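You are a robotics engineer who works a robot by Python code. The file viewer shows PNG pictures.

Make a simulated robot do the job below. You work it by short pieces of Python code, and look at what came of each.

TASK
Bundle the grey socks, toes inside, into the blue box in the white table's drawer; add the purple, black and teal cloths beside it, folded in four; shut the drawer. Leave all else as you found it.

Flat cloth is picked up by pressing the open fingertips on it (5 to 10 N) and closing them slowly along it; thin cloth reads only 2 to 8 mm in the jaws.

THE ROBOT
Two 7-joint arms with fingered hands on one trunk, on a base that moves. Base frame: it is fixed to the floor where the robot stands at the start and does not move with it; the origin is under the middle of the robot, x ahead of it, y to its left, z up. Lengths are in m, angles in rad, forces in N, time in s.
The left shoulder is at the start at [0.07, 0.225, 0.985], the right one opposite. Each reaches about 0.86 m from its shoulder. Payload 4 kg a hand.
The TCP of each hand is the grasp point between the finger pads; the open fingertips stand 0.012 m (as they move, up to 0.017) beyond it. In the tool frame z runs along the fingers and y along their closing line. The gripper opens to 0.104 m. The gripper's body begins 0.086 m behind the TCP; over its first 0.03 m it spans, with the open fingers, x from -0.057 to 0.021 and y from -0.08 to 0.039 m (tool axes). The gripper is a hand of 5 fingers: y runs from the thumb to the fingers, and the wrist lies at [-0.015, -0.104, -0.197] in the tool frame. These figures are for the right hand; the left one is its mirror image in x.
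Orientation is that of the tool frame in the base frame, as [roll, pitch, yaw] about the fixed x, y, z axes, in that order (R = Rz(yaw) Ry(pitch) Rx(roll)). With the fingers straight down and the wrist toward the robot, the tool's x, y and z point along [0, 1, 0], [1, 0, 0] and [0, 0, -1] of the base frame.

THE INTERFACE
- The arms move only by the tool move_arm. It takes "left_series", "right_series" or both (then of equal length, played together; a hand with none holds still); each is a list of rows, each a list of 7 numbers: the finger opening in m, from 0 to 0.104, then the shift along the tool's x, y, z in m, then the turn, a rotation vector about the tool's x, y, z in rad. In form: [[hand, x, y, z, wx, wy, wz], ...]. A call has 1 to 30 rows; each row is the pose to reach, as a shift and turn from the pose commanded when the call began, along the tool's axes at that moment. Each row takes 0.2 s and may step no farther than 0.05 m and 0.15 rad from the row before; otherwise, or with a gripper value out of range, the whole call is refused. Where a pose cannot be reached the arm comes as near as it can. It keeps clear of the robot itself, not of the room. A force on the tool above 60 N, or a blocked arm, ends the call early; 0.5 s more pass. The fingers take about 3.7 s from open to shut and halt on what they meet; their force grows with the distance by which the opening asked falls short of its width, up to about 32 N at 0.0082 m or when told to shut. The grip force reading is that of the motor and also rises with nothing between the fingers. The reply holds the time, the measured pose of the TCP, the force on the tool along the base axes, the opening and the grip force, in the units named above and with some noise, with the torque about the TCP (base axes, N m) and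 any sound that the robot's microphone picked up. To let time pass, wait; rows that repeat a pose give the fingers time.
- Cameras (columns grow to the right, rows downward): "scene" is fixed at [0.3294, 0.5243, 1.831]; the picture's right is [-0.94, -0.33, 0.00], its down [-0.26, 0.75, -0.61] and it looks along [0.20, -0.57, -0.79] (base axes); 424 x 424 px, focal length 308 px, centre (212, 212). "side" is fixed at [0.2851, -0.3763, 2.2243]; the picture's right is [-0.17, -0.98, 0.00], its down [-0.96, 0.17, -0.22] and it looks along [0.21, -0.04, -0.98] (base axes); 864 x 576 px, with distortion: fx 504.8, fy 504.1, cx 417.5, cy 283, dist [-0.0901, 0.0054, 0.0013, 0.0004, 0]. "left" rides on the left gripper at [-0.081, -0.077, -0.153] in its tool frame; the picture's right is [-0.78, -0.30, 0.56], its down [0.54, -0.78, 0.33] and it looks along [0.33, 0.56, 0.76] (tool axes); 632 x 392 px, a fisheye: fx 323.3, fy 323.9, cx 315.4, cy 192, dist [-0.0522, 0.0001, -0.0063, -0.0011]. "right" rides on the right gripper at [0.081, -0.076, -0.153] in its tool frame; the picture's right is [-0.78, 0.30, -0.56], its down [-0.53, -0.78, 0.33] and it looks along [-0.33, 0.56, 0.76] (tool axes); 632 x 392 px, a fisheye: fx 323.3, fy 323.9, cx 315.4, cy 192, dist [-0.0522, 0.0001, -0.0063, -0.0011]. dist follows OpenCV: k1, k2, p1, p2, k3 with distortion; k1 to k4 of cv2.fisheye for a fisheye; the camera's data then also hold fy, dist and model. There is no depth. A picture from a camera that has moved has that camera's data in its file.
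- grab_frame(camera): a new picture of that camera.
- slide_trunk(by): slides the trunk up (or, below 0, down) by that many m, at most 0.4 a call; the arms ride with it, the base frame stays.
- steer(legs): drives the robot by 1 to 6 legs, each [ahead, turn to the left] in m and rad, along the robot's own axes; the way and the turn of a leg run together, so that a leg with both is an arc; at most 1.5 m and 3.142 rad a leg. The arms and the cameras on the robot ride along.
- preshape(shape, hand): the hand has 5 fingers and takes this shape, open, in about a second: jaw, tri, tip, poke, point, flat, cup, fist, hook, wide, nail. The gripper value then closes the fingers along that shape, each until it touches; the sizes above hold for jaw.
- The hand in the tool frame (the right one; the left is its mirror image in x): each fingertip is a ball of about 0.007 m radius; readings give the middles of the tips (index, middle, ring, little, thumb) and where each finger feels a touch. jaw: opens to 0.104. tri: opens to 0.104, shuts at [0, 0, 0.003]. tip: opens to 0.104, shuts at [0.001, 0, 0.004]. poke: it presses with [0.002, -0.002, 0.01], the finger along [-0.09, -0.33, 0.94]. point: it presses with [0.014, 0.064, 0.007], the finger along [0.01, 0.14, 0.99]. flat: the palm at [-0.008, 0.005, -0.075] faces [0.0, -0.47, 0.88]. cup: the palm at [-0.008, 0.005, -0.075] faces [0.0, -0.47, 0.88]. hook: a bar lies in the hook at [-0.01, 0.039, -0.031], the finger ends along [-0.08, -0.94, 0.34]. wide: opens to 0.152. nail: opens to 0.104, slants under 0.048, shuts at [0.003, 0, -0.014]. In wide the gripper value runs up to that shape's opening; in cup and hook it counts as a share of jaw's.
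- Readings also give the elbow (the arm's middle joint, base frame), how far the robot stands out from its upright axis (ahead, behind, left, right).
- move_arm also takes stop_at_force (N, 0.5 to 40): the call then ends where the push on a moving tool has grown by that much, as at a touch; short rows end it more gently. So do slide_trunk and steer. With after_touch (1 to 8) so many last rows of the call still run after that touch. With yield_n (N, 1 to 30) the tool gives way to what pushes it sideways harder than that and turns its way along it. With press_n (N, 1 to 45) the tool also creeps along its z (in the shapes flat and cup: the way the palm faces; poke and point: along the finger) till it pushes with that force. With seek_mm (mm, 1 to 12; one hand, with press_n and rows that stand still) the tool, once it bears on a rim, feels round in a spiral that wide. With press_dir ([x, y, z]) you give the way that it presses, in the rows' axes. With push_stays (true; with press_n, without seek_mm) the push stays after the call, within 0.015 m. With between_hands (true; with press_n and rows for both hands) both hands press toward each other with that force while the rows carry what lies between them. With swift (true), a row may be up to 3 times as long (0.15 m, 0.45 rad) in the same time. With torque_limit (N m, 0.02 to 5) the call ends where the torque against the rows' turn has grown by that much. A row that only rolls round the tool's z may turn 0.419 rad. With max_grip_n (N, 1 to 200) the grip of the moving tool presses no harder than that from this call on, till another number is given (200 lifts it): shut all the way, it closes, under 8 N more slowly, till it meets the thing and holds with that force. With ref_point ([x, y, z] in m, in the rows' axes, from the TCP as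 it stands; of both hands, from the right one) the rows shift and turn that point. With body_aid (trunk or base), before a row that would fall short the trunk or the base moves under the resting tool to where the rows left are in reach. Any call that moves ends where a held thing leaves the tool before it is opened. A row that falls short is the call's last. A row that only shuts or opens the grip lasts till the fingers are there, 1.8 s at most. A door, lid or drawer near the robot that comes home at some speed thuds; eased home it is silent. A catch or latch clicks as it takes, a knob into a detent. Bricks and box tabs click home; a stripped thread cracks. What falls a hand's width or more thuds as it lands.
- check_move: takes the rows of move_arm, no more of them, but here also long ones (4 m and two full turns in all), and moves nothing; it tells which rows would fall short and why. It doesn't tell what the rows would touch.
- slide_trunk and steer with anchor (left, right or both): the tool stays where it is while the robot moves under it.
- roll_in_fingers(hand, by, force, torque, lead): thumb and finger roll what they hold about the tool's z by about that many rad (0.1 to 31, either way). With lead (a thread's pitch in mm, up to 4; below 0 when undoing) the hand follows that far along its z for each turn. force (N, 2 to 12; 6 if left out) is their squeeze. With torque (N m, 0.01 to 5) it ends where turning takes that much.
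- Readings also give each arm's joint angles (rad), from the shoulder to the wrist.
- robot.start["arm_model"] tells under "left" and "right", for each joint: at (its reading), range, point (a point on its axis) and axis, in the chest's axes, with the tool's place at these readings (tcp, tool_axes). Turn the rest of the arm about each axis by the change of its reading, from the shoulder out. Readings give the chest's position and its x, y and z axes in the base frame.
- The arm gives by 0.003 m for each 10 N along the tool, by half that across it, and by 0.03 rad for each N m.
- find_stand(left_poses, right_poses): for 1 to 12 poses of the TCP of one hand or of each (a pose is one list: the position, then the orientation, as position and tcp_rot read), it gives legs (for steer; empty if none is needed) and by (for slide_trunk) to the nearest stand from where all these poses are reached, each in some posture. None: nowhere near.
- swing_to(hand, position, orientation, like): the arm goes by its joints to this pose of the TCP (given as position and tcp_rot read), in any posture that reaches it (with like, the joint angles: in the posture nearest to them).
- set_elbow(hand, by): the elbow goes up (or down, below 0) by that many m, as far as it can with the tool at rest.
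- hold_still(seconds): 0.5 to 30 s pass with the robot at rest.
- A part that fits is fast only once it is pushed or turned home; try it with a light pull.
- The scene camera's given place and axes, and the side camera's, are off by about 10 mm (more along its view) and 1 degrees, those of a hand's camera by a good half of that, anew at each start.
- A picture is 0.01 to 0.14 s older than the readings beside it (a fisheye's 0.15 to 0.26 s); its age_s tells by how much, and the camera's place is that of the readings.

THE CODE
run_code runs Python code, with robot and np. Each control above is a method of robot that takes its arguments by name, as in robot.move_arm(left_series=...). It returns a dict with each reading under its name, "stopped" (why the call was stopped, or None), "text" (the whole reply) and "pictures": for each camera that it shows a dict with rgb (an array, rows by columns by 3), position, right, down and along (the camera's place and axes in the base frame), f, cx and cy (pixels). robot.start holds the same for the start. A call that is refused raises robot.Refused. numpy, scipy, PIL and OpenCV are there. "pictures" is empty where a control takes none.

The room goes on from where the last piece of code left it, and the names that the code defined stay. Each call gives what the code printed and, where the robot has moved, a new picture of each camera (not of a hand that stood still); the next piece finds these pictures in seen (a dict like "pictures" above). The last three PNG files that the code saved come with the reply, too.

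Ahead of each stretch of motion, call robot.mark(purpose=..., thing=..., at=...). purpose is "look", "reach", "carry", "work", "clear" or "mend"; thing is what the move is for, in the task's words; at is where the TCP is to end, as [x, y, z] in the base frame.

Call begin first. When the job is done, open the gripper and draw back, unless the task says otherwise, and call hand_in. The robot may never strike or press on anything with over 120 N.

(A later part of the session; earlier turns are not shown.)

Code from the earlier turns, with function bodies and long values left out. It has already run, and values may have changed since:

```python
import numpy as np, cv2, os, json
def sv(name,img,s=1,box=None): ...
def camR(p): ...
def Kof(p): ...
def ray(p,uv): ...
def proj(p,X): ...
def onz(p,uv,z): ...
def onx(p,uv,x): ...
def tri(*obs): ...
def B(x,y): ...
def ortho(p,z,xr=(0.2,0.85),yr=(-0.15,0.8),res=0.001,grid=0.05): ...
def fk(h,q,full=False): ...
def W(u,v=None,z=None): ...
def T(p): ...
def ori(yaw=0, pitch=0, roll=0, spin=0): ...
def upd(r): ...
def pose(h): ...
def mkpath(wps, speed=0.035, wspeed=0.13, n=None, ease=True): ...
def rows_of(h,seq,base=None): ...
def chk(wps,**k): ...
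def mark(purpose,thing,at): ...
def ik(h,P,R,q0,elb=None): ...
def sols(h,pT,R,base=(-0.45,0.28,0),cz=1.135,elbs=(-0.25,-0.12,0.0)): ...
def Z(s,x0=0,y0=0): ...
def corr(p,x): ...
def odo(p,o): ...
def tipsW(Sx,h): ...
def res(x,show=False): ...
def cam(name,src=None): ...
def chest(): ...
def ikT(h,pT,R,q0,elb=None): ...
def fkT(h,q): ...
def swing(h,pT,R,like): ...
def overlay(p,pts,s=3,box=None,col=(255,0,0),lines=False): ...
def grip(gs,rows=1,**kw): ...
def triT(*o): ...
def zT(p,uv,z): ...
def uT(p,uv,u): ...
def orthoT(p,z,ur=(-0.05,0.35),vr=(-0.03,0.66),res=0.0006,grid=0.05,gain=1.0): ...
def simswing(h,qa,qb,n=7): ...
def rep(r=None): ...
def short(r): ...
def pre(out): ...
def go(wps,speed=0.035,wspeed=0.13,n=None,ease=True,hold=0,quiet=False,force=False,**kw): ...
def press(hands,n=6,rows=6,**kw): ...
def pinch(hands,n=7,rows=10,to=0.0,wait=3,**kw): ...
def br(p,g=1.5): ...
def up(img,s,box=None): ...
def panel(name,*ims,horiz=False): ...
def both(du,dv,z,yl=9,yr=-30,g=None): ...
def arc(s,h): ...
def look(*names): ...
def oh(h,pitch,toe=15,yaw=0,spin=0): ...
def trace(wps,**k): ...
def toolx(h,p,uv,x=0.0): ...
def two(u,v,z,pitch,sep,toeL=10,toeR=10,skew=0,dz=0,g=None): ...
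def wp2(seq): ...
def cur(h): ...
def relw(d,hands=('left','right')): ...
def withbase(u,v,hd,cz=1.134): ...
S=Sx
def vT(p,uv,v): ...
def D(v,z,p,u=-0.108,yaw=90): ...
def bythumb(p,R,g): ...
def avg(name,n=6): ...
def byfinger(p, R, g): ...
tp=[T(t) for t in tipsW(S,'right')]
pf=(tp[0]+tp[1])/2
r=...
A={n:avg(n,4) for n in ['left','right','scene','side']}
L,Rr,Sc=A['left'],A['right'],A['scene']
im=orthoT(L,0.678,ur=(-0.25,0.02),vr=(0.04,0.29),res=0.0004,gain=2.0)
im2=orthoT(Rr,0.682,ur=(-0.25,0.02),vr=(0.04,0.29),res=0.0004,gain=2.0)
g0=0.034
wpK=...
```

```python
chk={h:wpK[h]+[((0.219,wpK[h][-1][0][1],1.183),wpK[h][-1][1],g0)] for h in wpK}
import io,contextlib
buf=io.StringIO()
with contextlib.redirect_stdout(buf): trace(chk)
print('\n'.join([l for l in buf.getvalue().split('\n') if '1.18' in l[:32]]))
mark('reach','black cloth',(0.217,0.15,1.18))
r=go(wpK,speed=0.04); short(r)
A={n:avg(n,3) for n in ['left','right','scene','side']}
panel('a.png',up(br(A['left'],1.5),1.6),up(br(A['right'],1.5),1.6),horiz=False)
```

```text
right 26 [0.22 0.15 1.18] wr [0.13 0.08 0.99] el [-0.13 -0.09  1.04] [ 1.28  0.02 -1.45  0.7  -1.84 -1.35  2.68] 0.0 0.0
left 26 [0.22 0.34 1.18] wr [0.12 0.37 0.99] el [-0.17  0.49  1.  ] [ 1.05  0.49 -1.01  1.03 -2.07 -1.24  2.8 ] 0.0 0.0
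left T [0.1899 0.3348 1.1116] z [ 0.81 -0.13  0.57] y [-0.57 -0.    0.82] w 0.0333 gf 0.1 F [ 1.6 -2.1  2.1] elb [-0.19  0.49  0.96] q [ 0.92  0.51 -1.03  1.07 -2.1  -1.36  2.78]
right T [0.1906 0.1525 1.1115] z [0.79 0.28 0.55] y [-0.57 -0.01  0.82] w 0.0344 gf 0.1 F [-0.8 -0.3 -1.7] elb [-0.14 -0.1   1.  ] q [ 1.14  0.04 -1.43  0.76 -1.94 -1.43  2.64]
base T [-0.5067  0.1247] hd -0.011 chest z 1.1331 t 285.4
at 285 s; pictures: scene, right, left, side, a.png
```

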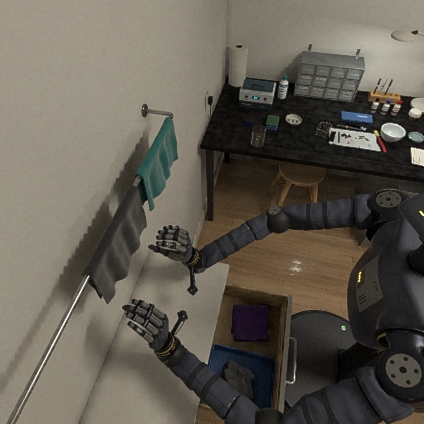

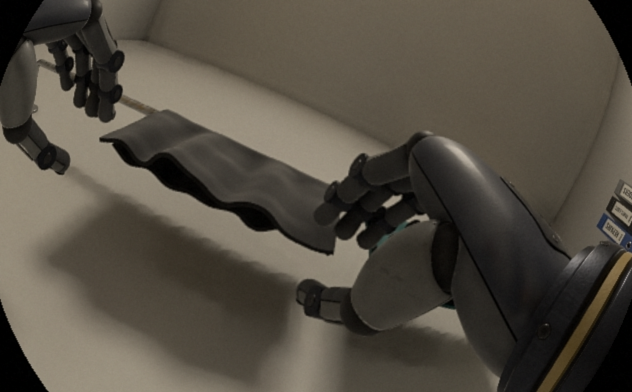

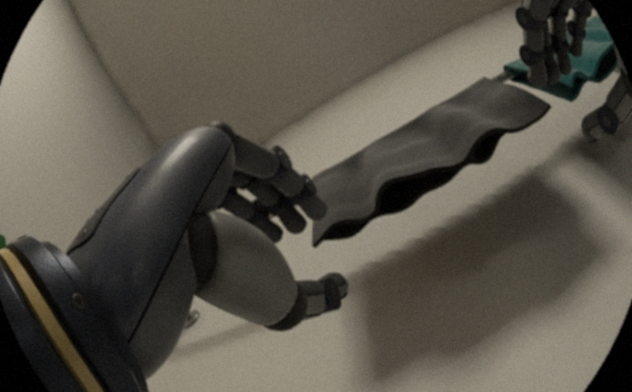

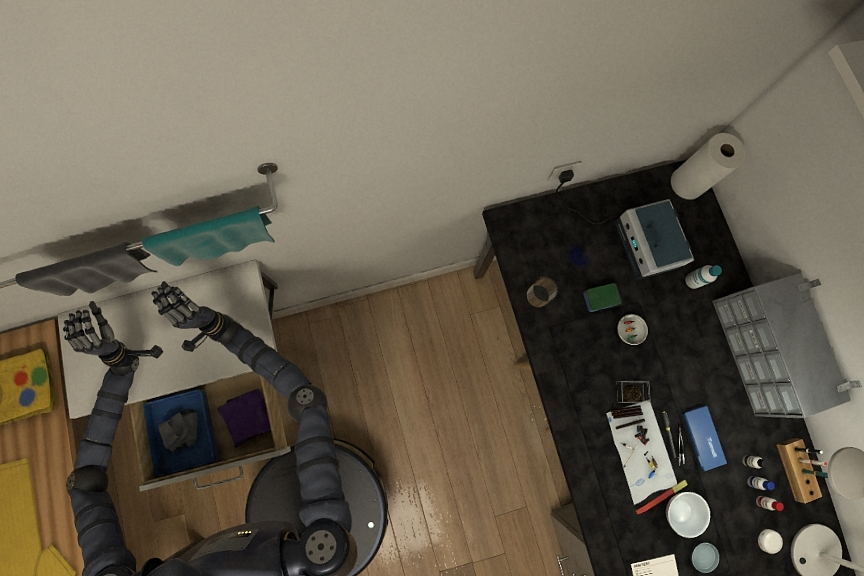

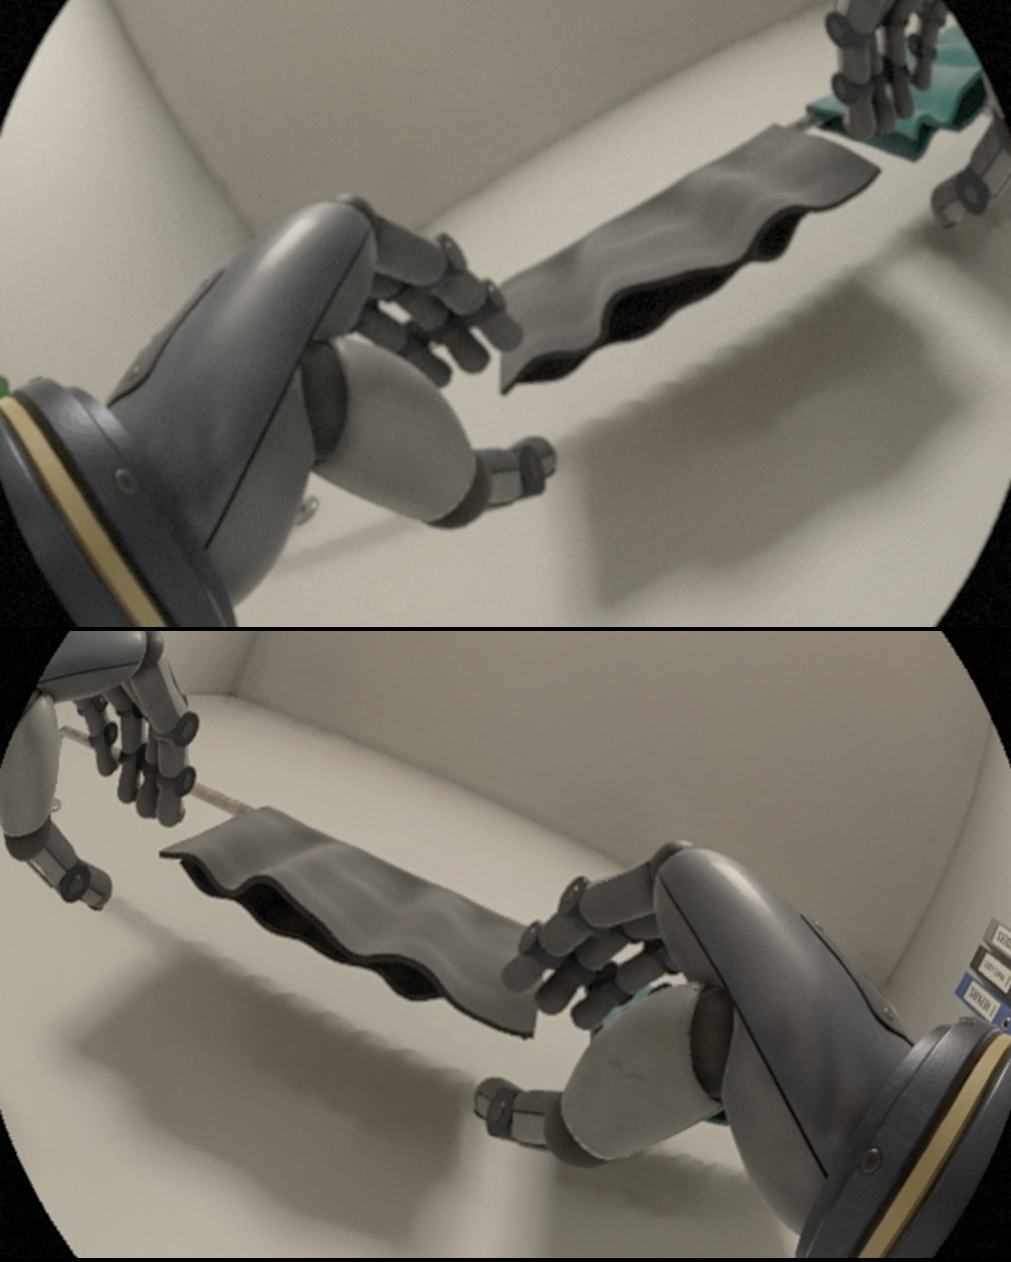

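```python
L,Rr=A['left'],A['right']
print('BL',triT((L,(503/1.6,392/1.6)),(Rr,(161/1.6,(853-631)/1.6))))
print('BR',triT((L,(879/1.6,171/1.6)),(Rr,(531/1.6,(1037-631)/1.6))))
print('hem from R cam at z=1.161',zT(Rr,[(x/1.6,(y-631)/1.6) for x,y in [(531,1037),(500,1030),(470,1015),(445,995),(420,968)]],1.161))
print('hem from L cam at z=1.161',zT(L,[(x/1.6,y/1.6) for x,y in [(503,392),(520,370),(540,355),(570,350),(595,340)]],1.161))
panel('a.png',up(br(L,1.6),6,(290,170,410,270)),up(br(L,1.6),6,(460,60,580,160)),horiz=True)
panel('b.png',up(br(Rr,1.6),6,(80,100,200,200)),up(br(Rr,1.6),6,(230,175,350,275)),horiz=True)
```

```text
BL (array([0.2237, 0.3593, 1.176 ]), [0.0, 0.0])
BR (array([0.2208, 0.1325, 1.166 ]), [0.0007, 0.0007])
hem from R cam at z=1.161 [[0.2188 0.1338 1.161 ]
 [0.2219 0.1487 1.161 ]
 [0.2209 0.1647 1.161 ]
 [0.2164 0.1794 1.161 ]
 [0.2089 0.195  1.161 ]]
hem from L cam at z=1.161 [[0.2154 0.3537 1.161 ]
 [0.2095 0.3406 1.161 ]
 [0.2077 0.3289 1.161 ]
 [0.2129 0.3163 1.161 ]
 [0.2146 0.3043 1.161 ]]
at 285 s; pictures: a.png, b.png
```

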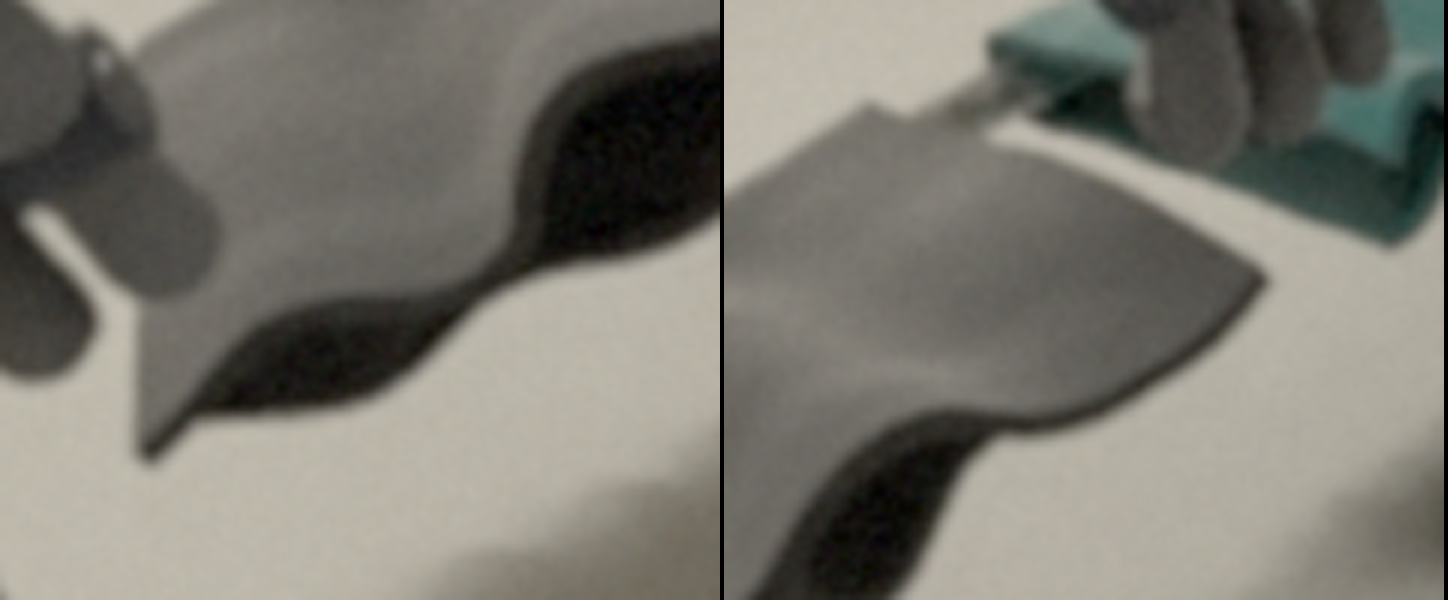

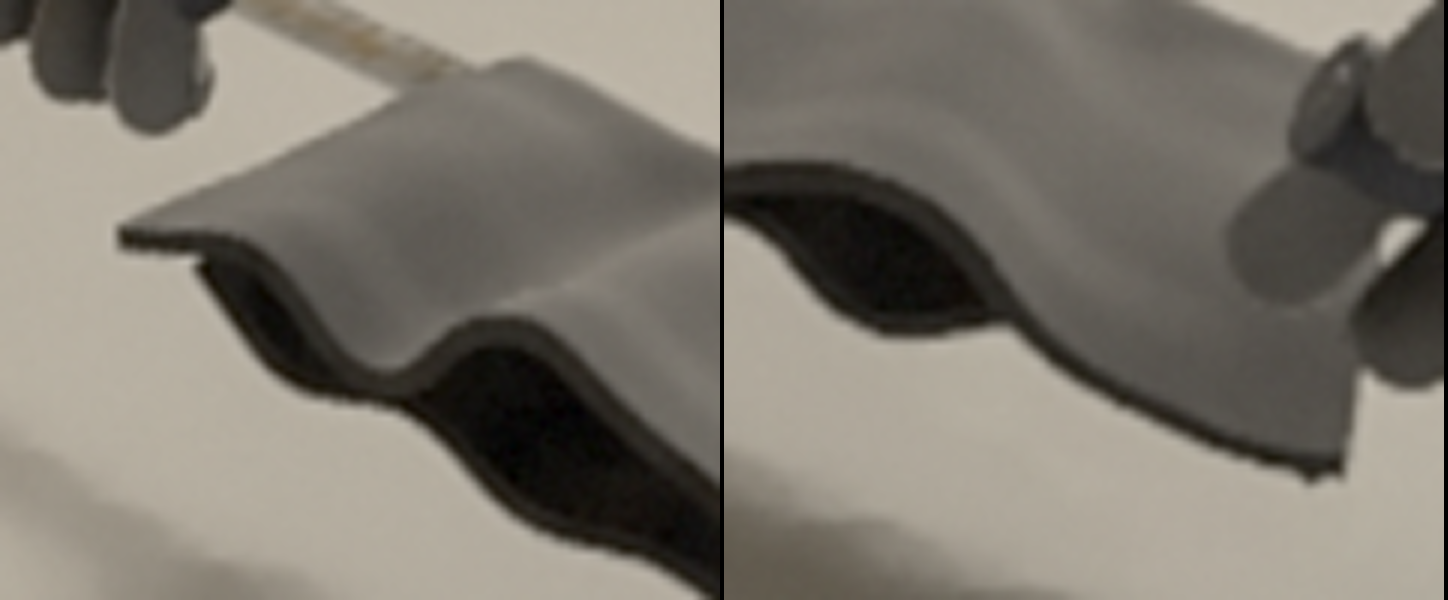

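```python
print('back BL',triT((L,(321.7,240)),(Rr,(113.3,144.2))))
gl=np.array([0.2155,0.3405,1.195]); gr=np.array([0.2225,0.1505,1.186])
RL,RR=oh('left',125,7),oh('right',125,16)
wp={'left':[(gl+[-0.006,0,-0.04],RL,g0),(gl+[0,0,-0.02],RL,g0),(gl,RL,g0)],'right':[(gr+[-0.006,0,-0.04],RR,g0),(gr+[0,0,-0.02],RR,g0),(gr,RR,g0)]}
r=go(wp,speed=0.018); short(r)
A={n:avg(n,3) for n in ['left','right']}
L,Rr=A['left'],A['right']
panel('a.png',up(br(L,1.6),4,(230,150,410,320)),up(br(L,1.6),4,(450,30,630,200)),horiz=True)
panel('b.png',up(br(Rr,1.6),4,(0,50,180,220)),up(br(Rr,1.6),4,(230,160,410,330)),horiz=True)
```

```text
back BL (array([0.2378, 0.361 , 1.2032]), [0.0001, 0.0001])
left T [0.2164 0.3415 1.1952] z [ 0.81 -0.11  0.57] y [-0.57 -0.    0.82] w 0.0333 gf 0.1 F [ 1.3 -1.5  1.5] elb [-0.17  0.49  1.  ] q [ 1.06  0.52 -1.    1.08 -2.05 -1.21  2.78]
right T [0.2229 0.1497 1.1856] z [0.79 0.27 0.55] y [-0.57 -0.    0.82] w 0.0344 gf 0.0 F [-1.9  0.8 -1.2] elb [-0.13 -0.09  1.04] q [ 1.27  0.   -1.39  0.67 -1.9  -1.34  2.7 ]
base T [-0.5067  0.1247] hd -0.011 chest z 1.1331 t 287.1
at 287 s; pictures: scene, right, left, side, a.png, b.png
```

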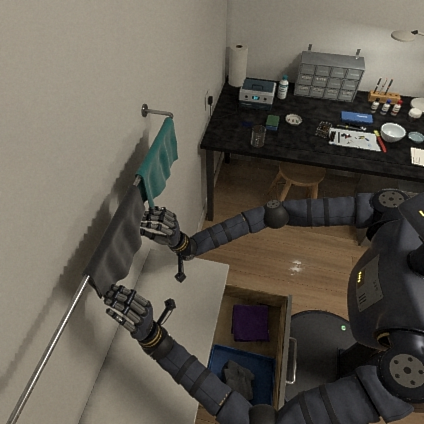

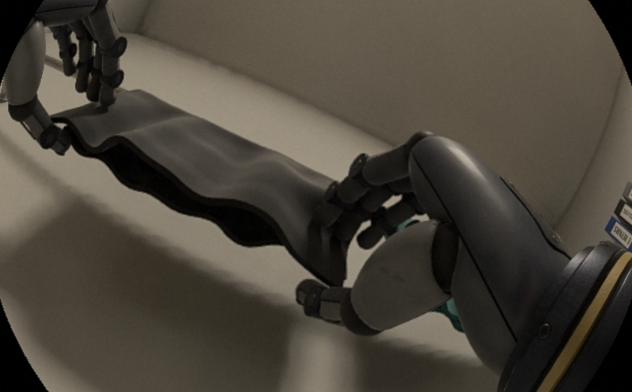

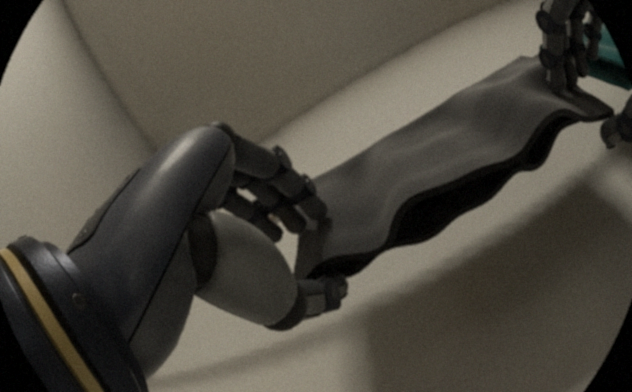

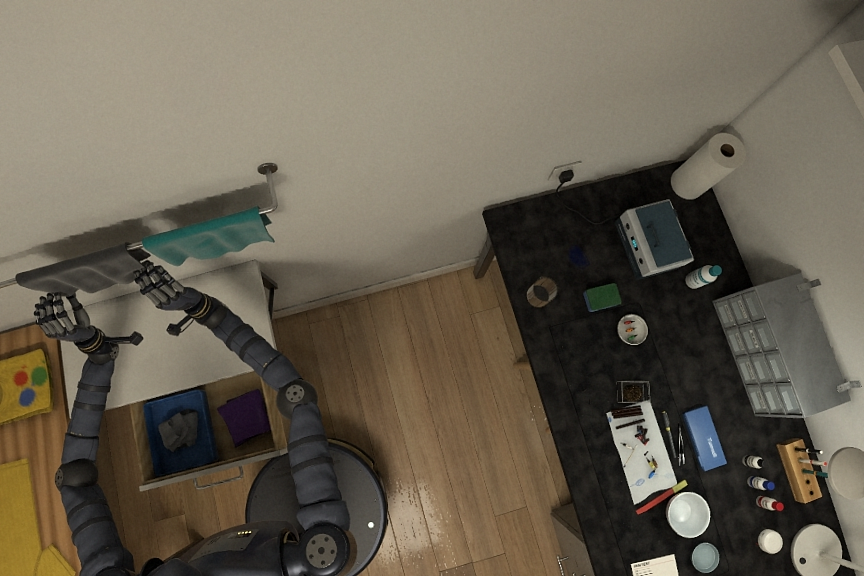

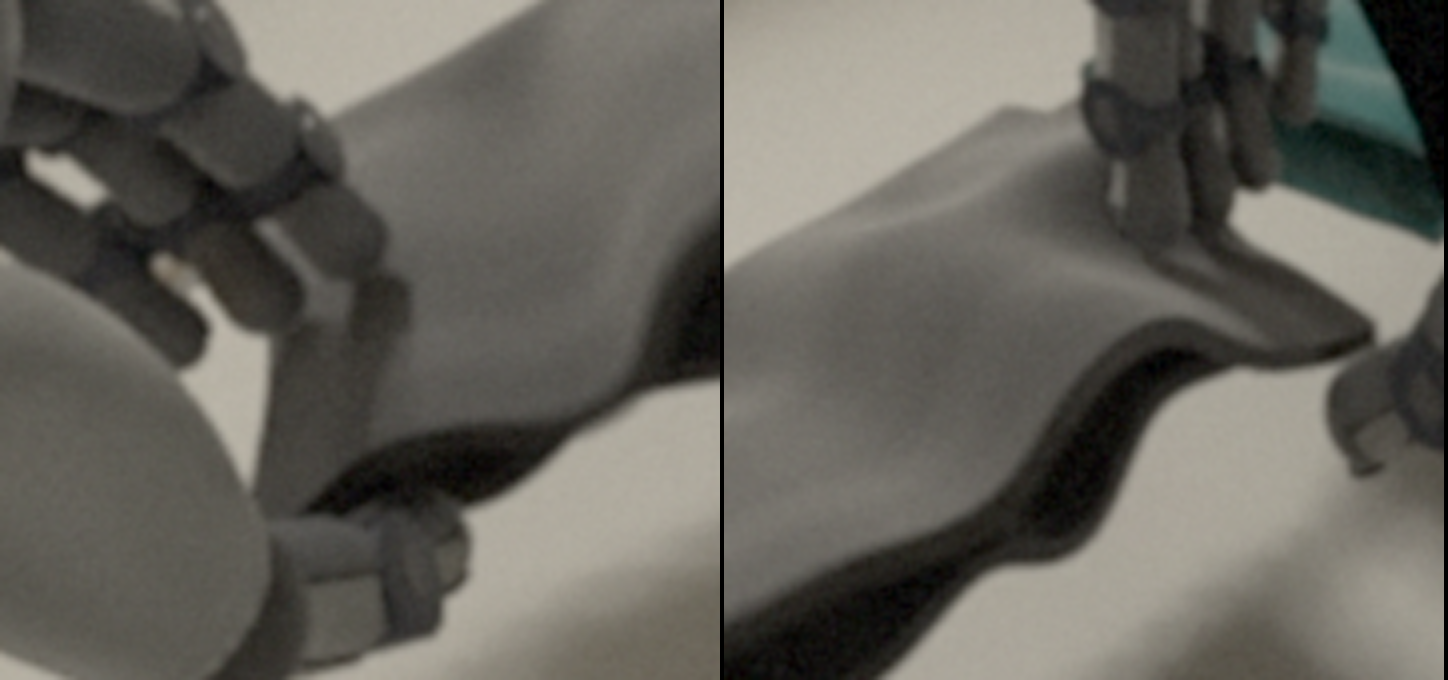

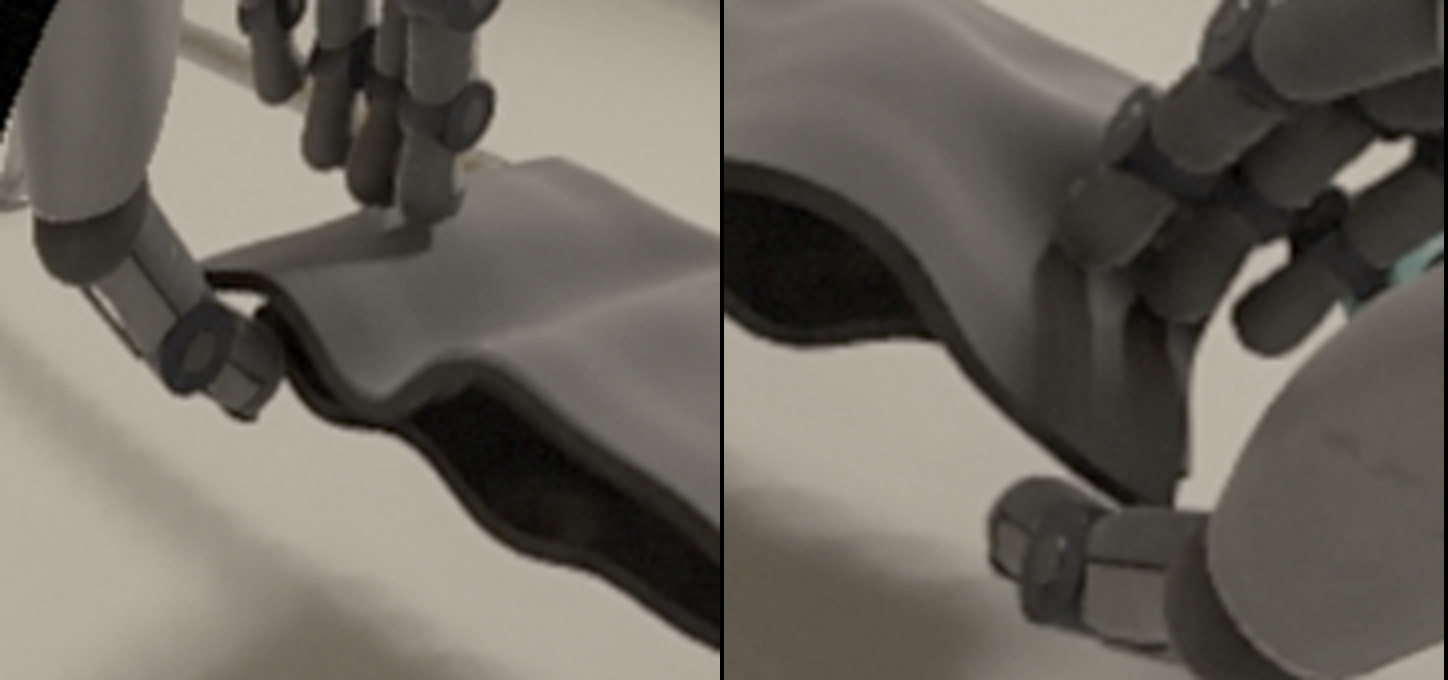

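```python
r=grip({'left':0,'right':0},2); short(r)
A={n:avg(n,3) for n in ['left','right']}
L,Rr=A['left'],A['right']
panel('a.png',up(br(L,1.6),4,(230,150,410,320)),up(br(L,1.6),4,(450,30,630,200)),horiz=True)
panel('b.png',up(br(Rr,1.6),4,(0,50,180,220)),up(br(Rr,1.6),4,(230,160,410,330)),horiz=True)
print(wp2([two(0.075,0.2,1.175,100,0.19)]) if False else two(0.075,0.2,1.175,100,0.19))
```

```text
left T [0.2162 0.3415 1.1951] z [ 0.81 -0.11  0.57] y [-0.57 -0.    0.82] w 0.0 gf 32.1 F [ 1.4 -1.6  1.6] elb [-0.17  0.49  1.  ] q [ 1.06  0.52 -1.    1.08 -2.05 -1.22  2.78]
right T [0.2227 0.1498 1.1853] z [0.79 0.27 0.56] y [-0.58 -0.    0.82] w 0.0 gf 32.3 F [-1.9  0.8 -1.2] elb [-0.13 -0.09  1.04] q [ 1.27  0.   -1.39  0.66 -1.9  -1.34  2.7 ]
base T [-0.5067  0.1247] hd -0.011 chest z 1.1331 t 290.1
(((0.075, 0.29500000000000004, 1.175), array([[ 0.0778, -0.1729,  0.9819],
       [ 0.9965, -0.0163, -0.0819],
       [ 0.0302,  0.9848,  0.171 ]]), None), ((0.075, 0.10500000000000001, 1.175), array([[-0.2627, -0.1729,  0.9493],
       [ 0.9644, -0.0163,  0.2639],
       [-0.0302,  0.9848,  0.171 ]]), None))
at 290 s; pictures: scene, right, left, side, a.png, b.png
```

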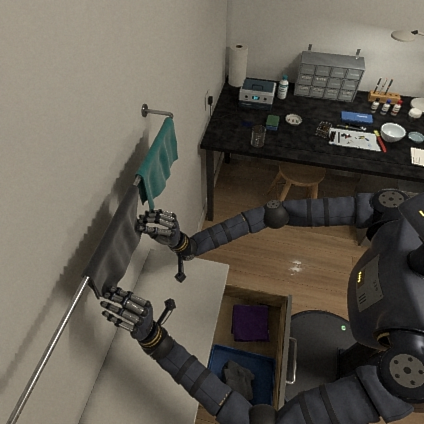

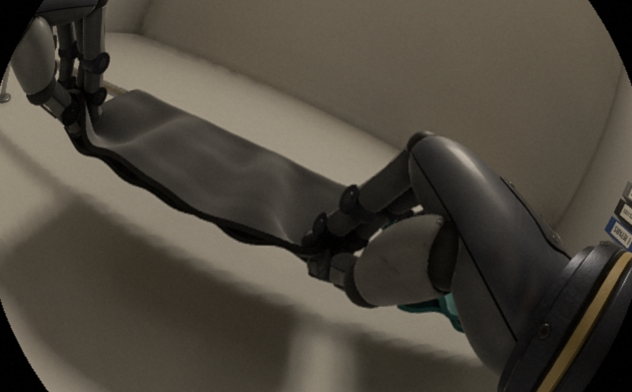

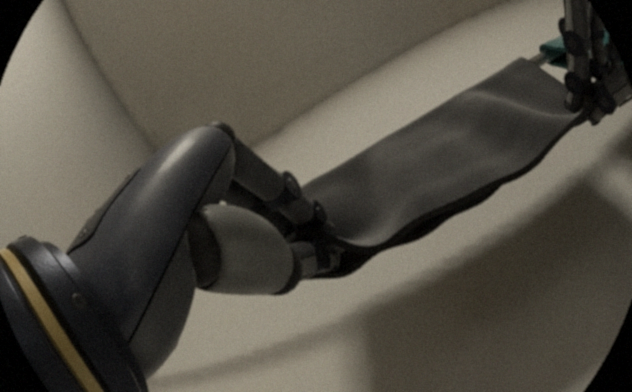

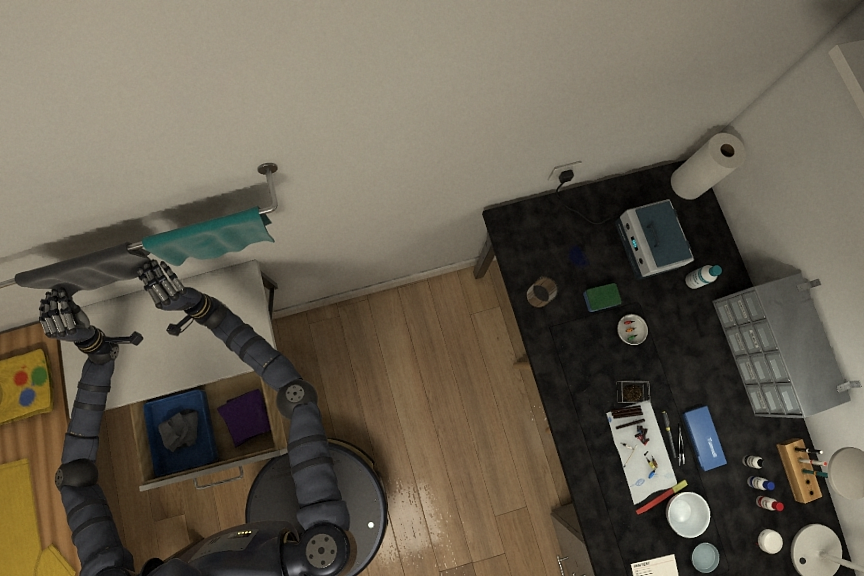

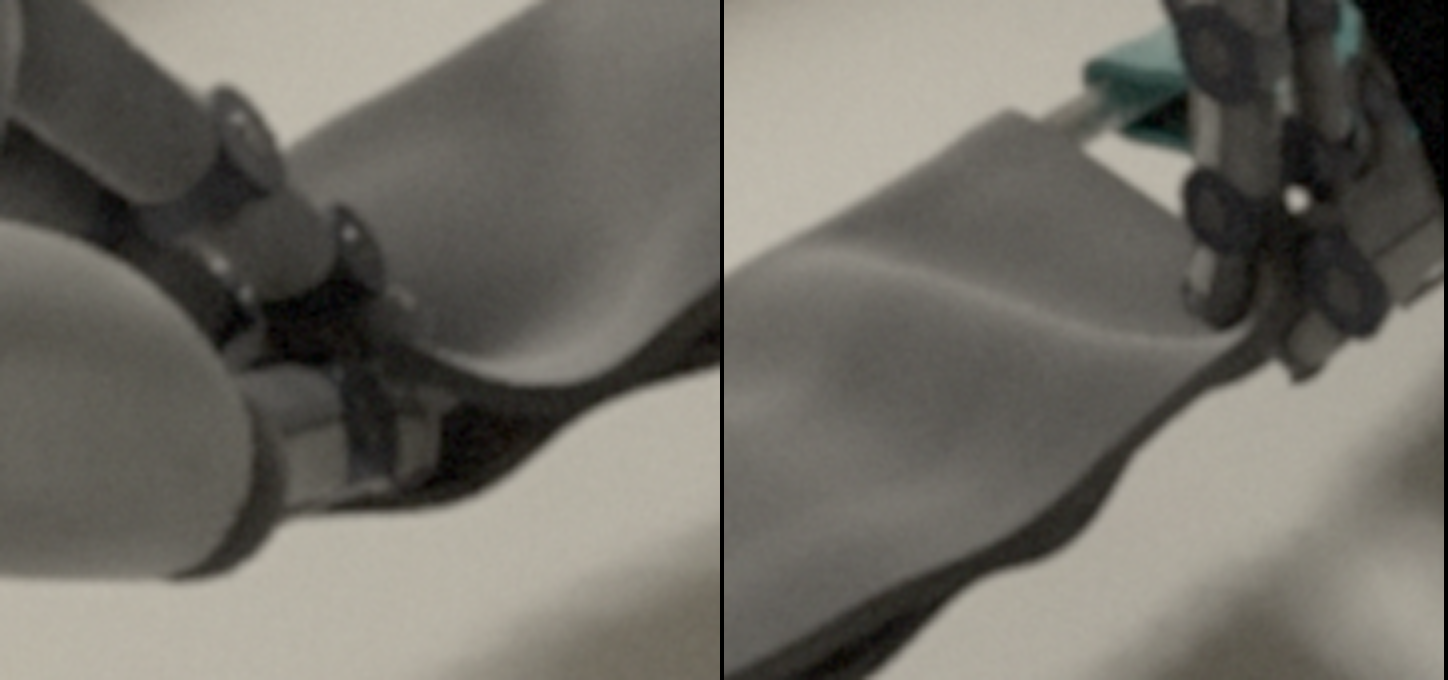

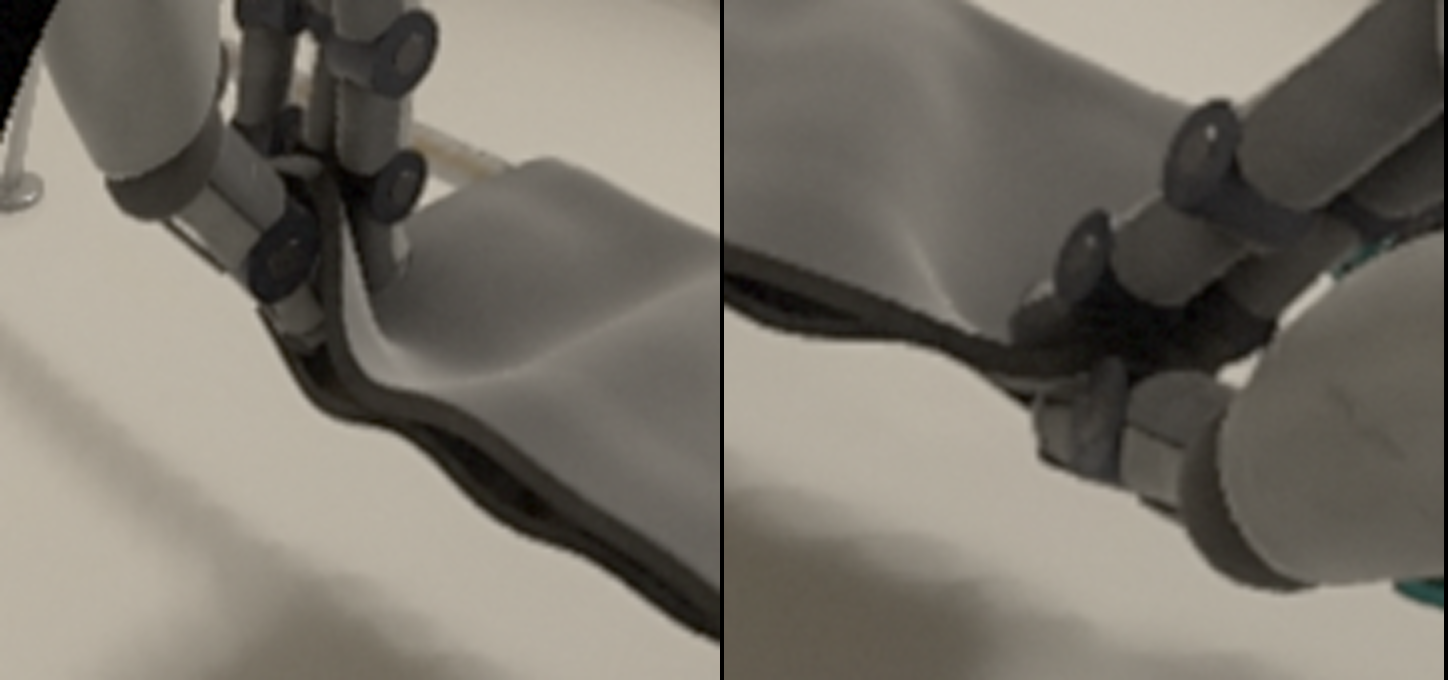

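```python
mark('carry','black cloth',(0.02,0.165,1.095))
seq=[two(0.15,0.2455,1.187,114,0.193,8,14,dz=0.004),two(0.075,0.245,1.175,100,0.196,9,12),two(0.025,0.238,1.14,72,0.2),two(0.02,0.17,1.095,50,0.204)]
print([ (np.round(a[0],3),np.round(b[0],3)) for a,b in seq])
wp=wp2(seq)
trace(wp)
```

```text
[(array([0.15 , 0.342, 1.189]), array([0.15 , 0.149, 1.185])), (array([0.075, 0.343, 1.175]), array([0.075, 0.147, 1.175])), (array([0.025, 0.338, 1.14 ]), array([0.025, 0.138, 1.14 ])), (array([0.02 , 0.272, 1.095]), array([0.02 , 0.068, 1.095]))]
left 3 [0.1  0.34 1.18] wr [-0.05  0.39  1.03] el [-0.28  0.6   0.99] [ 0.76  0.91 -0.87  1.92 -1.54 -0.91  2.26] 0.0 0.0
left 7 [0.03 0.34 1.15] wr [-0.18  0.39  1.08] el [-0.34  0.65  1.05] [ 0.75  1.23 -0.88  2.42 -0.7  -0.96  1.79] 0.0 0.0
left 11 [0.02 0.28 1.1 ] wr [-0.2   0.33  1.13] el [-0.27  0.62  1.05] [ 1.03  1.02 -0.97  2.49  0.03 -1.27  1.37] 0.0 0.0
left 12 [0.02 0.27 1.1 ] wr [-0.19  0.32  1.14] el [-0.25  0.61  1.04] [ 1.05  0.97 -0.98  2.49  0.07 -1.32  1.35] 0.0 0.0
right 3 [0.1  0.15 1.18] wr [-0.05  0.09  1.03] el [-0.16 -0.2   0.98] [ 1.06  0.34 -1.27  1.72 -1.43 -1.07  1.88] 0.0 0.0
right 7 [0.03 0.14 1.15] wr [-0.18  0.09  1.08] el [-0.17 -0.2   0.97] [ 1.    0.34 -1.21  2.19 -0.78 -1.32  1.26] 0.0 0.0
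right 11 [0.02 0.08 1.1 ] wr [-0.2   0.03  1.13] el [-0.19 -0.23  0.97] [ 0.98  0.46 -0.98  2.37 -0.18 -1.54  1.11] 0.0 0.0
right 12 [0.02 0.07 1.1 ] wr [-0.19  0.02  1.14] el [-0.19 -0.24  0.97] [ 0.97  0.49 -0.95  2.38 -0.12 -1.55  1.11] 0.0 0.0
at 290 s; pictures: none, as the robot has not moved
```

```python
seq[-1]=two(0.028,0.17,1.09,50,0.204)
seq[-2]=two(0.028,0.24,1.138,72,0.2)
r=go(wp2(seq),speed=0.022); short(r)
A={n:avg(n,3) for n in ['left','right','scene','side']}
panel('a.png',up(br(A['left'],1.6),1.5),up(br(A['right'],1.6),1.5),horiz=False)
panel('b.png',up(br(A['scene'],1.3),4,(110,200,310,400)),horiz=True)
```

```text
left T [0.0276 0.2713 1.0903] z [ 0.76 -0.17 -0.63] y [ 0.64 -0.    0.77] w 0.0 gf 32.3 F [ 1.2 -2.9  0.7] elb [-0.25  0.6   1.02] q [ 0.96  0.93 -0.9   2.46  0.05 -1.3   1.28]
right T [0.0275 0.0682 1.0908] z [ 0.75  0.17 -0.64] y [0.64 0.   0.76] w 0.0 gf 31.9 F [-1.9  1.5  1. ] elb [-0.2  -0.23  0.95] q [ 0.89  0.44 -0.88  2.36 -0.15 -1.51  1.02]
base T [-0.5067  0.1247] hd -0.011 chest z 1.1333 t 294.0
at 295 s; pictures: scene, right, left, side, a.png, b.png
```

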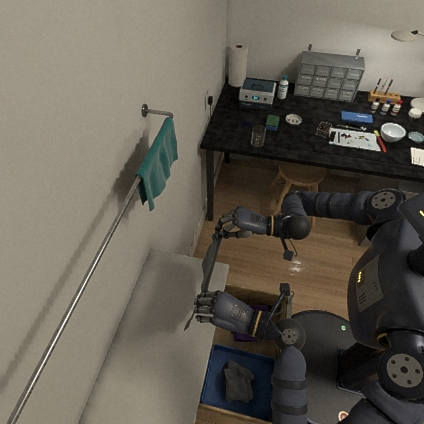

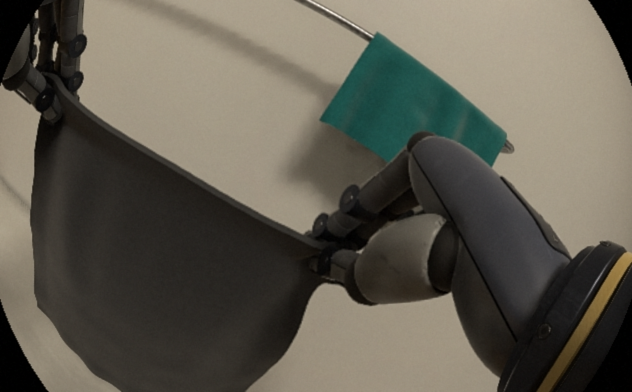

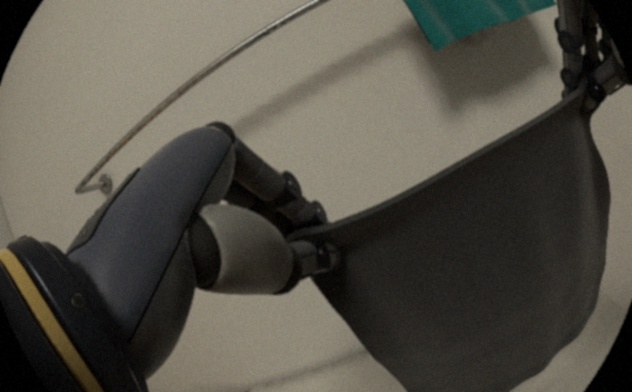

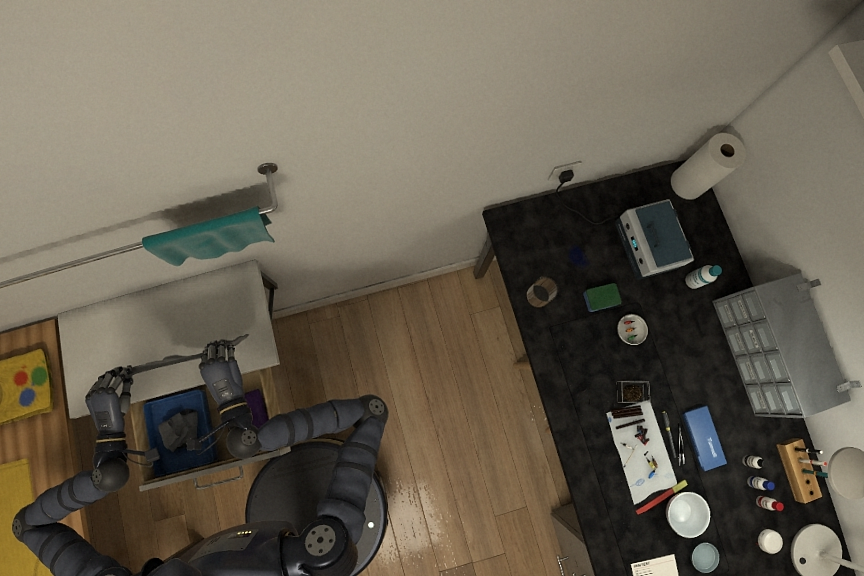

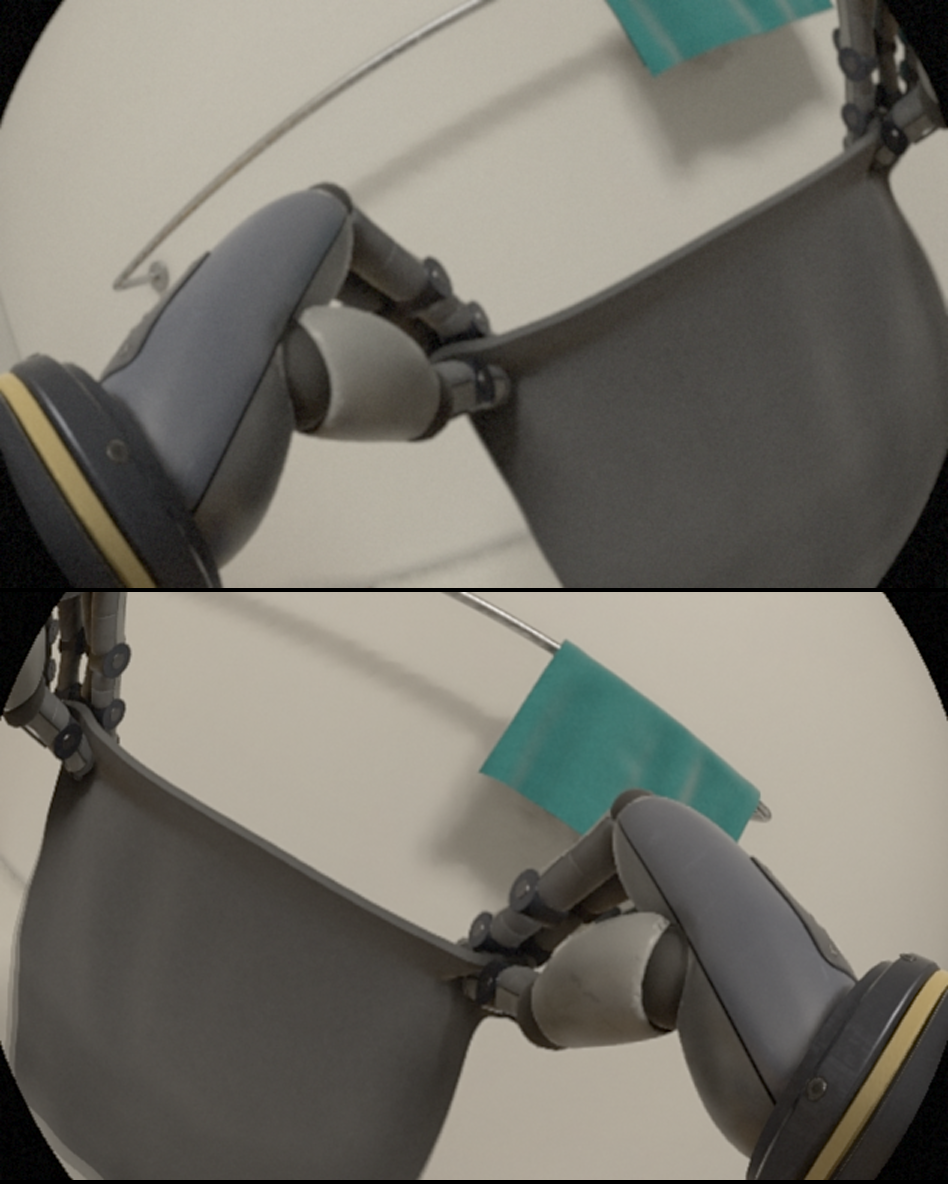

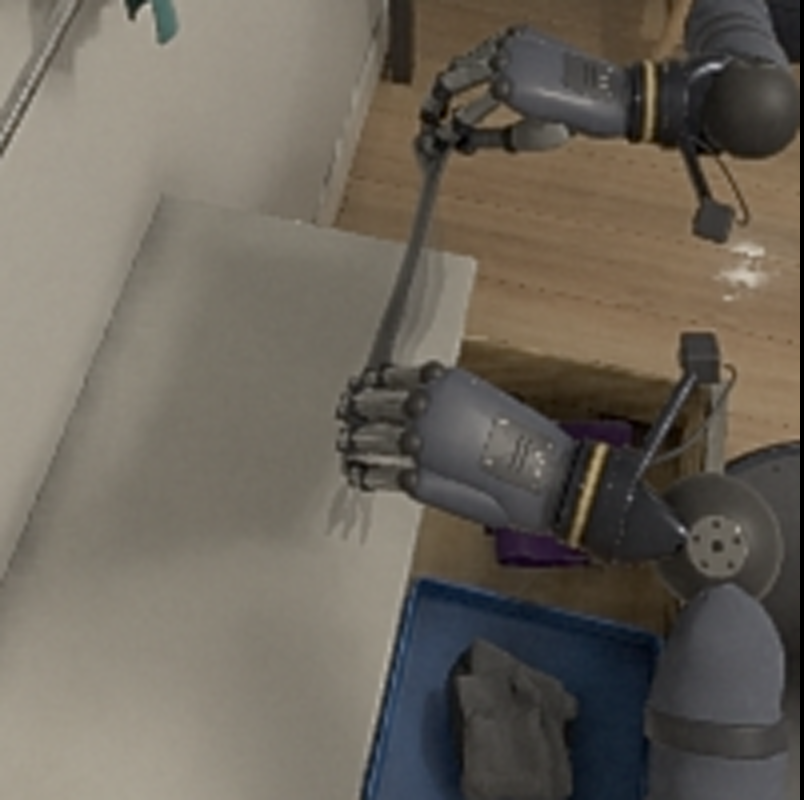

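```python
mark('work','black cloth',(0.06,0.17,0.826))
vc=0.17
seq=[two(u,vc,z,50,0.209) for u,z in [(0.027,1.062),(0.06,1.036),(0.11,1.005),(0.168,0.96),(0.212,0.92)]]
r=go(wp2(seq),speed=0.02); short(r)
A={n:avg(n,3) for n in ['left','right','scene','side']}
panel('a.png',up(br(A['left'],1.6),1.5),up(br(A['right'],1.6),1.5),horiz=False)
panel('b.png',orthoT(A['side'],0.80,ur=(-0.05,0.35),vr=(-0.03,0.40),res=0.0006,gain=1.3),orthoT(A['scene'],0.80,ur=(-0.05,0.35),vr=(-0.03,0.40),res=0.0006,gain=1.3),horiz=True)
```

```text
left T [0.211  0.2734 0.9192] z [ 0.76 -0.18 -0.63] y [ 0.64 -0.    0.77] w 0.0 gf 31.9 F [-0.8 -4.7 -1.3] elb [-0.23  0.53  0.95] q [ 0.8   0.65 -1.    1.64 -0.43 -0.67  1.52]
right T [0.2109 0.066  0.9197] z [ 0.75  0.17 -0.63] y [ 0.64 -0.    0.77] w 0.0 gf 32.0 F [-2.4  4.1  1.2] elb [-0.22 -0.2   0.91] q [ 0.76  0.35 -0.92  1.55 -0.48 -0.75  1.33]
base T [-0.5067  0.1247] hd -0.011 chest z 1.1333 t 298.4
at 298 s; pictures: scene, right, left, side, a.png, b.png
```

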